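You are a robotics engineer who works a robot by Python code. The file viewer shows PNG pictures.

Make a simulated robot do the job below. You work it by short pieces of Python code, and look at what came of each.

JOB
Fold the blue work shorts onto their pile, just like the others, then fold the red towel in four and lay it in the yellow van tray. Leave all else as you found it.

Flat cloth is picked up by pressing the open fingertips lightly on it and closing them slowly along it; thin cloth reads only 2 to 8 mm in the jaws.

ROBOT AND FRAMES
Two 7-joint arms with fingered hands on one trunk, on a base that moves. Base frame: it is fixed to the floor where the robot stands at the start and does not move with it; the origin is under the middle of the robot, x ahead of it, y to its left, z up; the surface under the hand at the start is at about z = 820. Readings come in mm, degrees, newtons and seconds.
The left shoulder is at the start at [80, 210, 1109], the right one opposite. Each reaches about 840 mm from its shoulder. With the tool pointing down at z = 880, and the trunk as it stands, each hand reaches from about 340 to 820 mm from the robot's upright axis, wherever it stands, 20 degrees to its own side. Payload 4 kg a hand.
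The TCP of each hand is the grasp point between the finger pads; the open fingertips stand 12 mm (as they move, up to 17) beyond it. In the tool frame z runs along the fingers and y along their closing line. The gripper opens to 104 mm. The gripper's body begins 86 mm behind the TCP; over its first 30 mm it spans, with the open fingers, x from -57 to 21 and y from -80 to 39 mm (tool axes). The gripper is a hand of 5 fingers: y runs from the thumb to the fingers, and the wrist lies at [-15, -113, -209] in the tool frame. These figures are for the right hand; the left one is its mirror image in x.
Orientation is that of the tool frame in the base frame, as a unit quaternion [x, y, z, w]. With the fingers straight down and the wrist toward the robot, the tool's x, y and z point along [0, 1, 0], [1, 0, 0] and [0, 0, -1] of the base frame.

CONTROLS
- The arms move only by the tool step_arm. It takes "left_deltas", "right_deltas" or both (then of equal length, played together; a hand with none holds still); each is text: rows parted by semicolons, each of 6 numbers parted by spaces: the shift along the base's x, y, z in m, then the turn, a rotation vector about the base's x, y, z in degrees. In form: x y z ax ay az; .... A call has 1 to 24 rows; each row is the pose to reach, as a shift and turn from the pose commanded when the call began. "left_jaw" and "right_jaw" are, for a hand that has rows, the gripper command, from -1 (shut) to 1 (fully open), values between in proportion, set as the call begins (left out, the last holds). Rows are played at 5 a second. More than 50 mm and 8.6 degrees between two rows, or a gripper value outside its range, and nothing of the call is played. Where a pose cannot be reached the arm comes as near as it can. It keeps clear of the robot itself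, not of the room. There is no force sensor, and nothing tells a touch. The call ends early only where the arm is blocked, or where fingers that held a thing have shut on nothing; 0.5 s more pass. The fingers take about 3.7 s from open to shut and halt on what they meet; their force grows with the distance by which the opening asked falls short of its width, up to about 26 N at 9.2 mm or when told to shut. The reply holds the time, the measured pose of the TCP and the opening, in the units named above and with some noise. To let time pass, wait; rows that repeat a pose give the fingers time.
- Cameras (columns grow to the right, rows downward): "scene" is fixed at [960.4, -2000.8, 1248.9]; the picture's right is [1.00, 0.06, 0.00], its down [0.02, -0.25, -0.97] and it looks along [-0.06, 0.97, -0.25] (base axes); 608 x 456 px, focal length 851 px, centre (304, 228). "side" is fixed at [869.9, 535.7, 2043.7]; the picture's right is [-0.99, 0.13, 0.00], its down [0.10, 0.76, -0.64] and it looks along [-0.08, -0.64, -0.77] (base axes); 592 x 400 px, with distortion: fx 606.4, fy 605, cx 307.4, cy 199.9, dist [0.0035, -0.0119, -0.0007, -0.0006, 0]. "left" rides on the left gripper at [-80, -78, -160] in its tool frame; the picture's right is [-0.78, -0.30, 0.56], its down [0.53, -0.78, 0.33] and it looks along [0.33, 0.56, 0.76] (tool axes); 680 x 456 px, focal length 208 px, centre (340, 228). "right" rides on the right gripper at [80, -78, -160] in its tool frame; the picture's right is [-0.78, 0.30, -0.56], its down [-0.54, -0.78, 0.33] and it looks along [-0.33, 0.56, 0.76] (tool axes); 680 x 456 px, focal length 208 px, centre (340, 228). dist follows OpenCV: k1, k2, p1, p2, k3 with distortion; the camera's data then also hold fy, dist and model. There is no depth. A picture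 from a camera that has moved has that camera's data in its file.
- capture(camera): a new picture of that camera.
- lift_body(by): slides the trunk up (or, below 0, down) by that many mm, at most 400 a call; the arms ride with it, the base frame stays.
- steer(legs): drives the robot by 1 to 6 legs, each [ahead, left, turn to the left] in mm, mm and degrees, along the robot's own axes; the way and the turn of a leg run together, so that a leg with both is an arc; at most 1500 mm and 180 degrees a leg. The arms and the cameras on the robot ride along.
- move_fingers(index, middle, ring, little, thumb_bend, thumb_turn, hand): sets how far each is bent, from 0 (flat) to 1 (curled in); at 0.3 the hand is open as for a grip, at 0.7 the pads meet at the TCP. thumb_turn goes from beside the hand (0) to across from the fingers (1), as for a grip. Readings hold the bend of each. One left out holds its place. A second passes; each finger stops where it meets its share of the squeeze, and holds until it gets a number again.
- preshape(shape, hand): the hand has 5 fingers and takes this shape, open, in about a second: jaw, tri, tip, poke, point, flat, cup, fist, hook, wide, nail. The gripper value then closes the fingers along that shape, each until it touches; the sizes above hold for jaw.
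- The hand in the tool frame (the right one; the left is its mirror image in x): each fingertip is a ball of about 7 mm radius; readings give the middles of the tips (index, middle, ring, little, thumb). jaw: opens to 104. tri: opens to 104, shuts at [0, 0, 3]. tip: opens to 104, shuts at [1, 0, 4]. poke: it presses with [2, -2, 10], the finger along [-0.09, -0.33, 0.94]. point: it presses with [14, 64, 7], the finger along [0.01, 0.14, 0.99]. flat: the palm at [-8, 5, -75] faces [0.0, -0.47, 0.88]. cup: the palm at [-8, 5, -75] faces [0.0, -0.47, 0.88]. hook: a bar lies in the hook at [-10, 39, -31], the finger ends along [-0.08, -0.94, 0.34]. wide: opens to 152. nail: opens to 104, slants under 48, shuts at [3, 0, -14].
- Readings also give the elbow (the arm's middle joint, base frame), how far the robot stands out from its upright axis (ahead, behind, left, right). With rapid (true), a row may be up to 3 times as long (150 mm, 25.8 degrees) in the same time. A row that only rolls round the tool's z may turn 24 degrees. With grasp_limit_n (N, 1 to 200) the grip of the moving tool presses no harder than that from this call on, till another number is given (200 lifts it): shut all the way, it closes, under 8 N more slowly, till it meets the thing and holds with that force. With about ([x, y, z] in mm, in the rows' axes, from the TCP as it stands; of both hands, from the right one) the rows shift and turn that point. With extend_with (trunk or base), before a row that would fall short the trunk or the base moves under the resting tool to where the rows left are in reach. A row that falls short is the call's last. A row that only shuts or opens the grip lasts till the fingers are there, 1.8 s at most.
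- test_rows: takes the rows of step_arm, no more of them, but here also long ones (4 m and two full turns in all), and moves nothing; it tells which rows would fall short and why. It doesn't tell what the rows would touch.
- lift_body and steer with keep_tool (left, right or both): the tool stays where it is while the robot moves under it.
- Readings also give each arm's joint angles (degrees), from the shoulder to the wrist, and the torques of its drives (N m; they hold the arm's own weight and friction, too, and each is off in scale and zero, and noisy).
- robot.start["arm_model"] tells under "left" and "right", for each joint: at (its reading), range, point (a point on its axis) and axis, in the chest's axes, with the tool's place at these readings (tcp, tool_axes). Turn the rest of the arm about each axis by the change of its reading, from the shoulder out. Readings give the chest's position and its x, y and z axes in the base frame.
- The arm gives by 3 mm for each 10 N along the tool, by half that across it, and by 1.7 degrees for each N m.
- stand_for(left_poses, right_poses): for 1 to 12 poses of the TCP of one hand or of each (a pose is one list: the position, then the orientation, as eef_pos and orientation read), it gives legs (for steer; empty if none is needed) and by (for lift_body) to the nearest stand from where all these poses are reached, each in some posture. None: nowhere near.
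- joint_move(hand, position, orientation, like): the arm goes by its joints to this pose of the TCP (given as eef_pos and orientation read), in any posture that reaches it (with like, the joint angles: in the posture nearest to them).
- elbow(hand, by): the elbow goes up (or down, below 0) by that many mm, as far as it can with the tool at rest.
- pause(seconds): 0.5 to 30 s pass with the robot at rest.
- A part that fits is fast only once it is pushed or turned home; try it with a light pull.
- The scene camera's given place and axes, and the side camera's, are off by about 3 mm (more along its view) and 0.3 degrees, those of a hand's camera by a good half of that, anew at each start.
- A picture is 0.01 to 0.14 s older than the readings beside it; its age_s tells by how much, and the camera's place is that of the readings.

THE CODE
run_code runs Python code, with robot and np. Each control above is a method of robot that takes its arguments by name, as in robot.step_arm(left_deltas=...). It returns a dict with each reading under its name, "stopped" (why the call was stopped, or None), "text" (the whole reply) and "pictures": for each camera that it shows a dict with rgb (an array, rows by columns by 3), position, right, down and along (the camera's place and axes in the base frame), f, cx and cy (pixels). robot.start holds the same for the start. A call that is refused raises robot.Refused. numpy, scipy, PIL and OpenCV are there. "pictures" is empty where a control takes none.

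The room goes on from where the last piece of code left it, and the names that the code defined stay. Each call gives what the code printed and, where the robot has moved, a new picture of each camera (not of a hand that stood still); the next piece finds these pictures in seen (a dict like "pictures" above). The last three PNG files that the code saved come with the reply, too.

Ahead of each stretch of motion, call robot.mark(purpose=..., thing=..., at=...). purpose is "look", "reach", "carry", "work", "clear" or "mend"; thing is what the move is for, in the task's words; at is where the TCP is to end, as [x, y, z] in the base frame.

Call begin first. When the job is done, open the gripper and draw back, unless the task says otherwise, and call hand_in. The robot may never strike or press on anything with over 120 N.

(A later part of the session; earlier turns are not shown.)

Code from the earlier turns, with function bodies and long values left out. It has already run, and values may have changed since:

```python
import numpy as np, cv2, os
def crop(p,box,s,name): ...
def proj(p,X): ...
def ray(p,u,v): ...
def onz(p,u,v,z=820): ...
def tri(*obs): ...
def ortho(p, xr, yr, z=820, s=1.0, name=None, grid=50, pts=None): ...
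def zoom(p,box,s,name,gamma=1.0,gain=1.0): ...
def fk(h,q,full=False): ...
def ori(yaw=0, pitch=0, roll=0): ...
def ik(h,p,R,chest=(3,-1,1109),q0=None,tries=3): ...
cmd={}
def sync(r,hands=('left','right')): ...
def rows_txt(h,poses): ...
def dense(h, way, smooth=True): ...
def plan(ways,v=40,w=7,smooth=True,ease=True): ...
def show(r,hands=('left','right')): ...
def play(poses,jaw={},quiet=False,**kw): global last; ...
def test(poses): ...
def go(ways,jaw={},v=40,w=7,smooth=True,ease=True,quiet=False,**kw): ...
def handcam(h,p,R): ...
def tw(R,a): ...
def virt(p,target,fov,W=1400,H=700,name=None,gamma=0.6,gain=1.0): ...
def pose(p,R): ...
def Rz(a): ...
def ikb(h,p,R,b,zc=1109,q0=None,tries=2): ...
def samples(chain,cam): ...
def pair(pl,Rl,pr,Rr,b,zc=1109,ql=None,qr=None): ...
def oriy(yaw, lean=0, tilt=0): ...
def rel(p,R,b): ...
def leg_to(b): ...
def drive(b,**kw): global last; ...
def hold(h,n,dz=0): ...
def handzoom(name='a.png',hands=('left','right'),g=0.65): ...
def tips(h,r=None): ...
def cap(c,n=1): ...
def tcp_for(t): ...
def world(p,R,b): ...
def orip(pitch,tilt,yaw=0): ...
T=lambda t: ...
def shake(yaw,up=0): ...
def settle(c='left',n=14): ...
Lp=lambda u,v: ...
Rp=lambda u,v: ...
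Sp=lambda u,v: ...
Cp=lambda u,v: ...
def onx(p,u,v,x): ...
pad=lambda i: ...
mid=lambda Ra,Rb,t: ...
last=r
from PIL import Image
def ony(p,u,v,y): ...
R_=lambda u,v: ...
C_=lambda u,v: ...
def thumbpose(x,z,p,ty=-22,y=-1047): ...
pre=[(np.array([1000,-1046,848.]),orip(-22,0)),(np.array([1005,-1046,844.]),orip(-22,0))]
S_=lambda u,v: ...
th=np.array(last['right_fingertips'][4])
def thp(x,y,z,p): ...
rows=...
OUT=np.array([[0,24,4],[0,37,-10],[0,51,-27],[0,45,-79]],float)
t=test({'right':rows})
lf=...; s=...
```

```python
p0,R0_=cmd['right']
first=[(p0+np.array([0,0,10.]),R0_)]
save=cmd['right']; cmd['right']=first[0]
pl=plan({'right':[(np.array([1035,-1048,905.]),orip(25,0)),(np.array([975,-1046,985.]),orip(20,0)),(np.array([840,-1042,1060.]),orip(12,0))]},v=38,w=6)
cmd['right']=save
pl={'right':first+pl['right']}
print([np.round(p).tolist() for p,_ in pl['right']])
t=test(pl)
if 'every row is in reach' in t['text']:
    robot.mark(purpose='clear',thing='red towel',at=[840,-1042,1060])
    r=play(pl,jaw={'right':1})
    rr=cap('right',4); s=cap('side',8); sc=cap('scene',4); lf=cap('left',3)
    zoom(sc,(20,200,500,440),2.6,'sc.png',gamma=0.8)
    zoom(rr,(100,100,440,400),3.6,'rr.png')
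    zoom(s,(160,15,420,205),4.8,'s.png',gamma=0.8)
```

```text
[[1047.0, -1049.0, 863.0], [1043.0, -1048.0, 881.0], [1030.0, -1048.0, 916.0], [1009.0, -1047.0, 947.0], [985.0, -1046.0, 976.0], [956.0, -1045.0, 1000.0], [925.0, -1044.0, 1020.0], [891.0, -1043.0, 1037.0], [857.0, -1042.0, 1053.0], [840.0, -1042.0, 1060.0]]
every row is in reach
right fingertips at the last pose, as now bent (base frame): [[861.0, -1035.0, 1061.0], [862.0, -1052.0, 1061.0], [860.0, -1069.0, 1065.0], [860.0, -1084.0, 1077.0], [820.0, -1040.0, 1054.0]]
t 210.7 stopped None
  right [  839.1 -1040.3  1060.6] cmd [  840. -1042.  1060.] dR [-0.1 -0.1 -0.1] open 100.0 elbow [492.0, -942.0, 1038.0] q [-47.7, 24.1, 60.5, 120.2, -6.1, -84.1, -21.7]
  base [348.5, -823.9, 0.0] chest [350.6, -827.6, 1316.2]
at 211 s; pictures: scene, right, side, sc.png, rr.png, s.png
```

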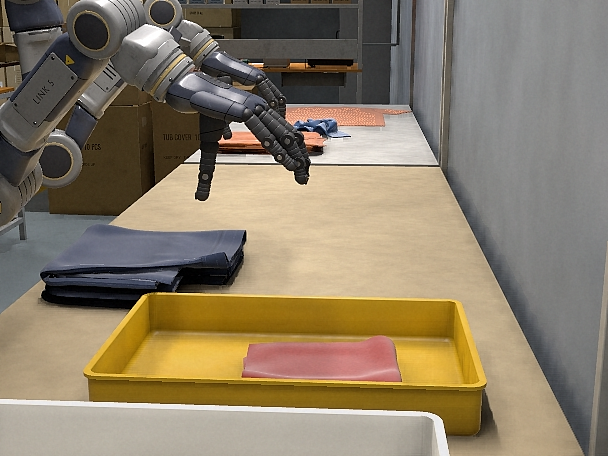

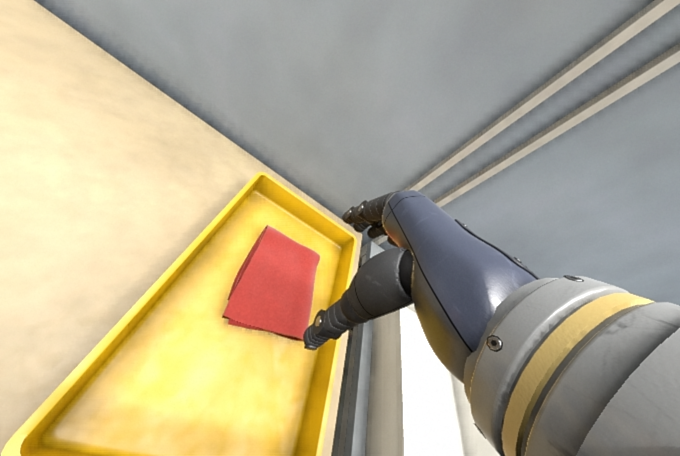

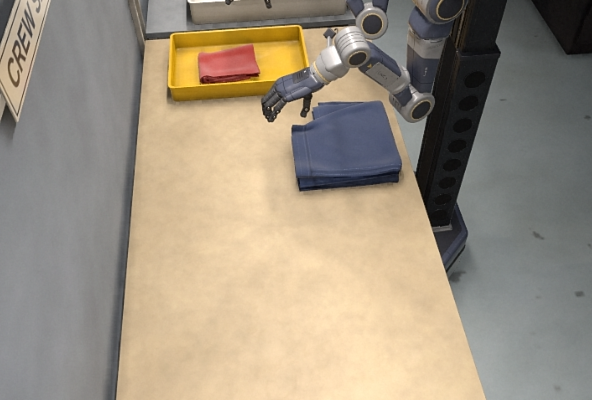

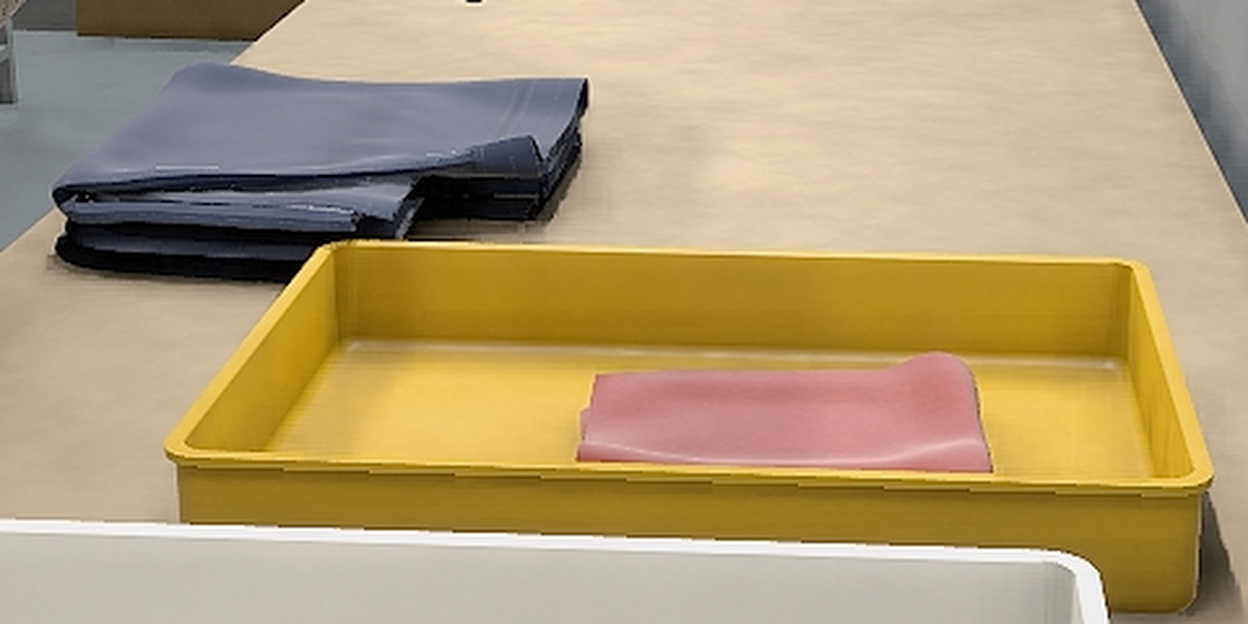

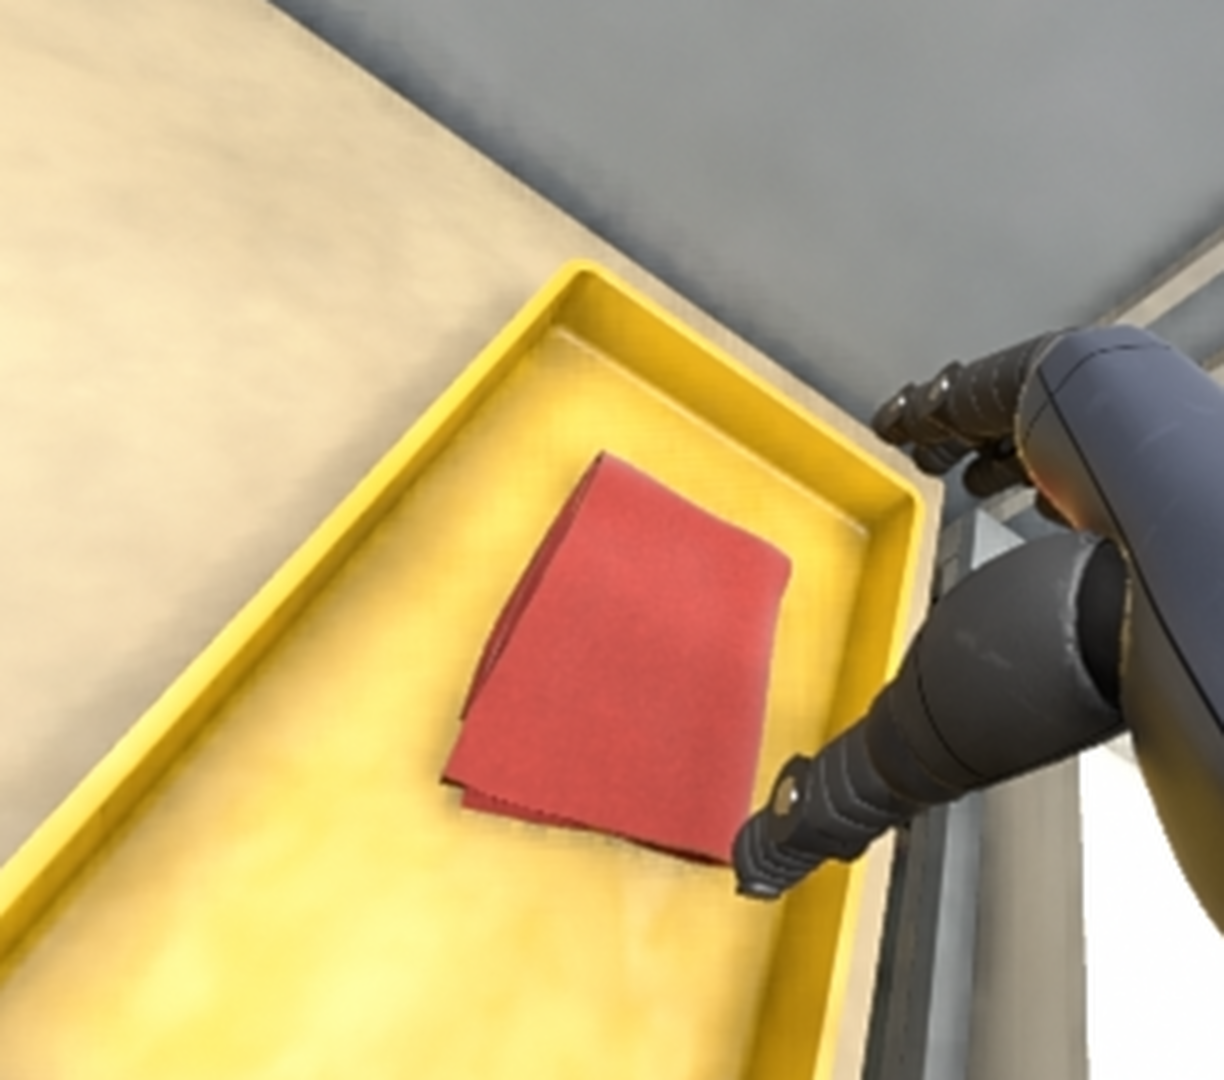

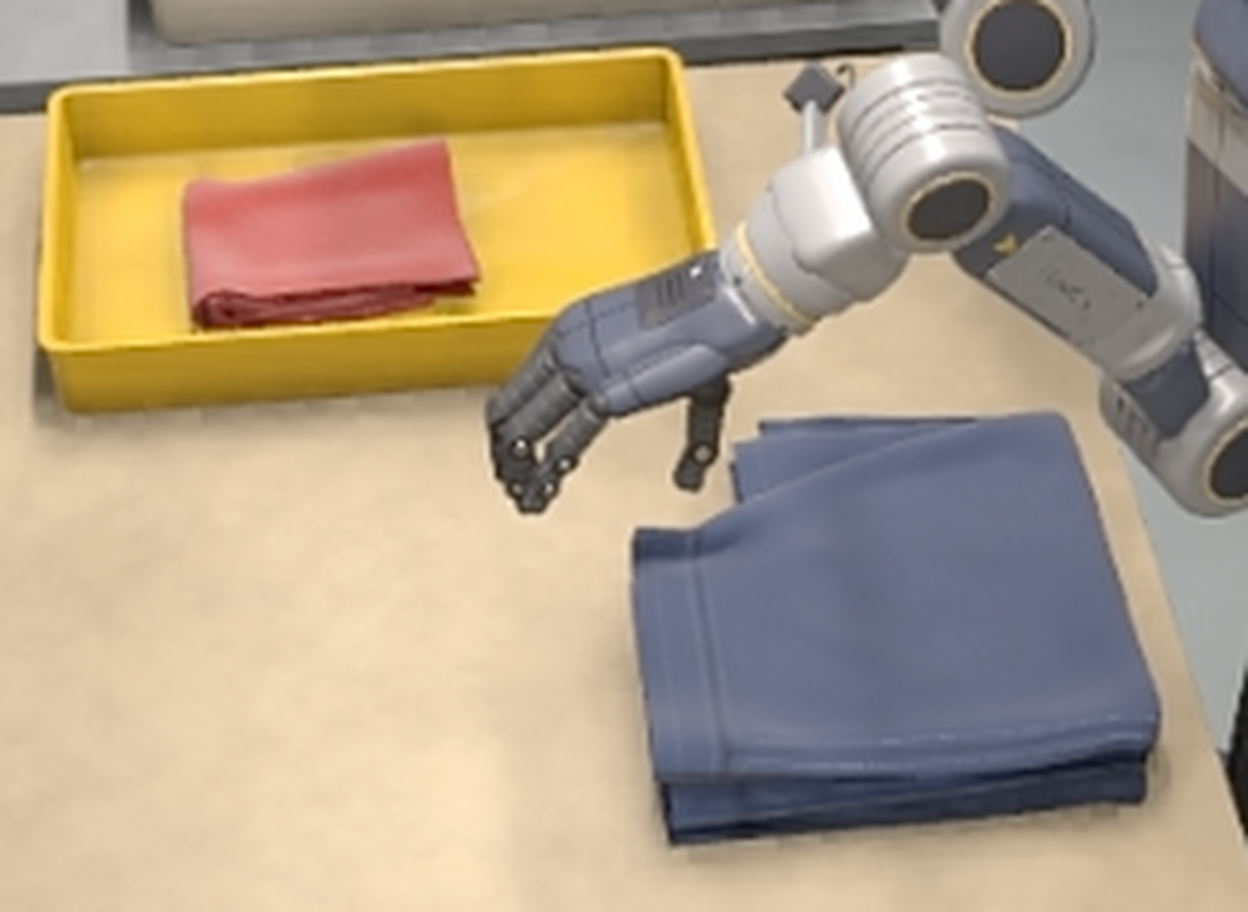

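```python
R_=lambda u,v:(rr,100+u/3.6,100+v/3.6)
for n,(u,v,z) in dict(top_corner=(445,778,838),second=(462,805,830),bottom=(460,718,827),fold_open=(603,453,842),fold_closed=(790,560,842),hem_closed=(745,865,840)).items():
    print(n,np.round(onz(*R_(u,v),z)))
st=robot.start['pictures']
a=np.hstack([st['side']['rgb'],s['rgb'].astype('uint8')]); Image.fromarray(a).resize((1480,500),Image.LANCZOS).save('a.png')
b=np.hstack([st['scene']['rgb'],sc['rgb'].astype('uint8')]); Image.fromarray(b).resize((1520,570),Image.LANCZOS).save('b.png')
ortho(rr,(660,1120),(-1200,-900),z=836,s=2,name='o.png')
```

```text
top_corner [ 827. -999.  838.]
second [  822. -1011.   830.]
bottom [ 854. -993.  827.]
fold_open [1010. -985.  842.]
fold_closed [ 1013. -1117.   842.]
hem_closed [  840. -1142.   840.]
at 211 s; pictures: a.png, b.png, o.png
```

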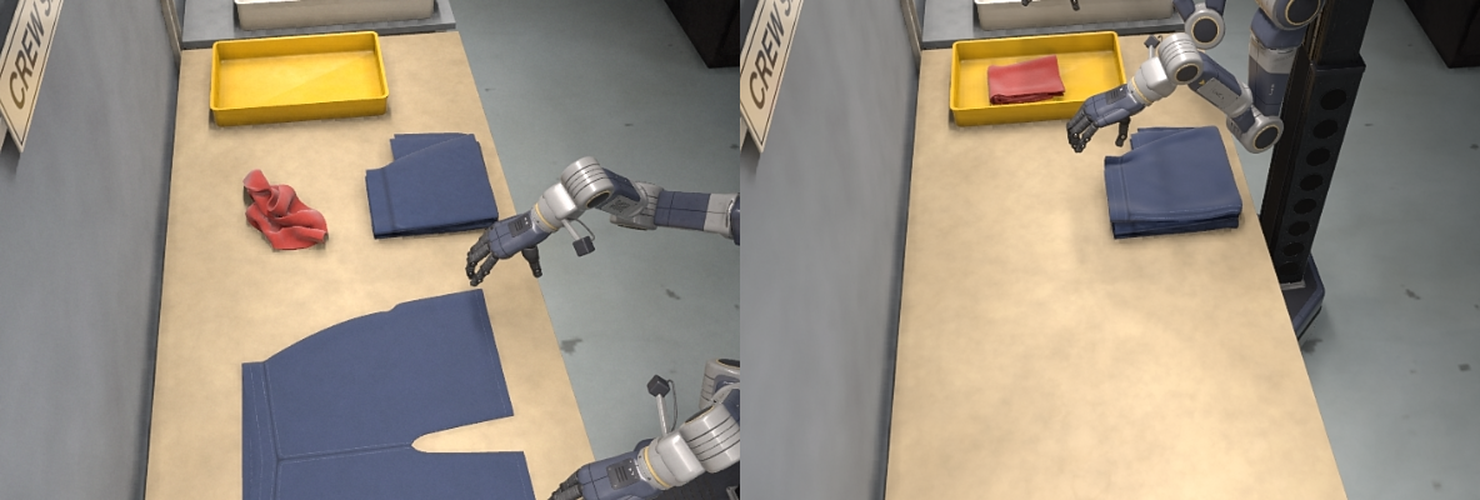

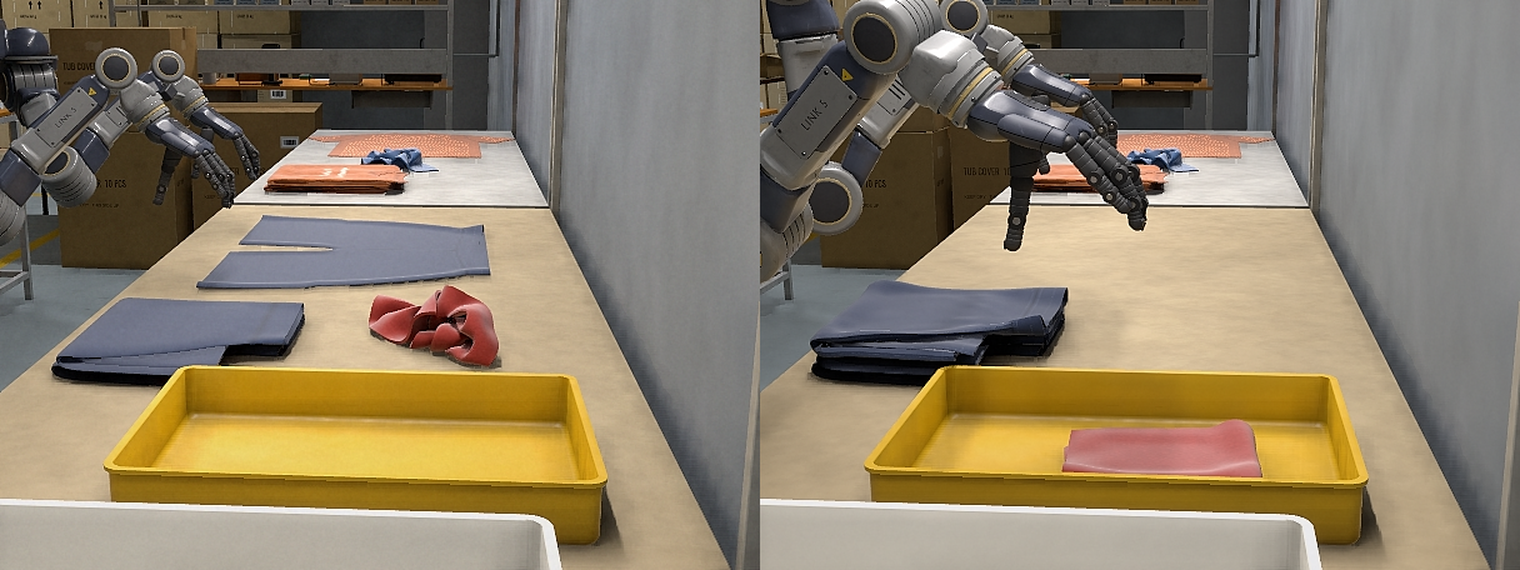

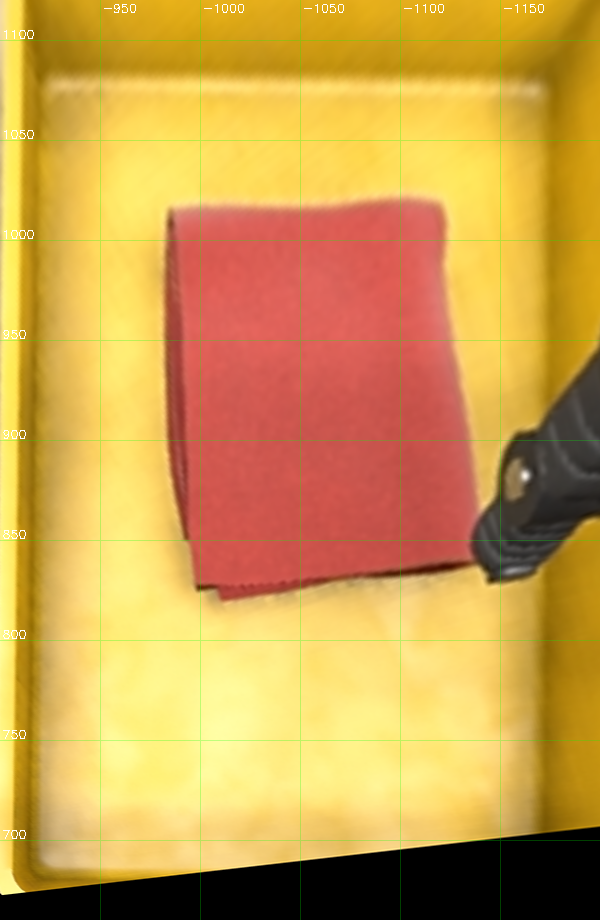

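Request:
hand_in()

```text
Handed in.
```

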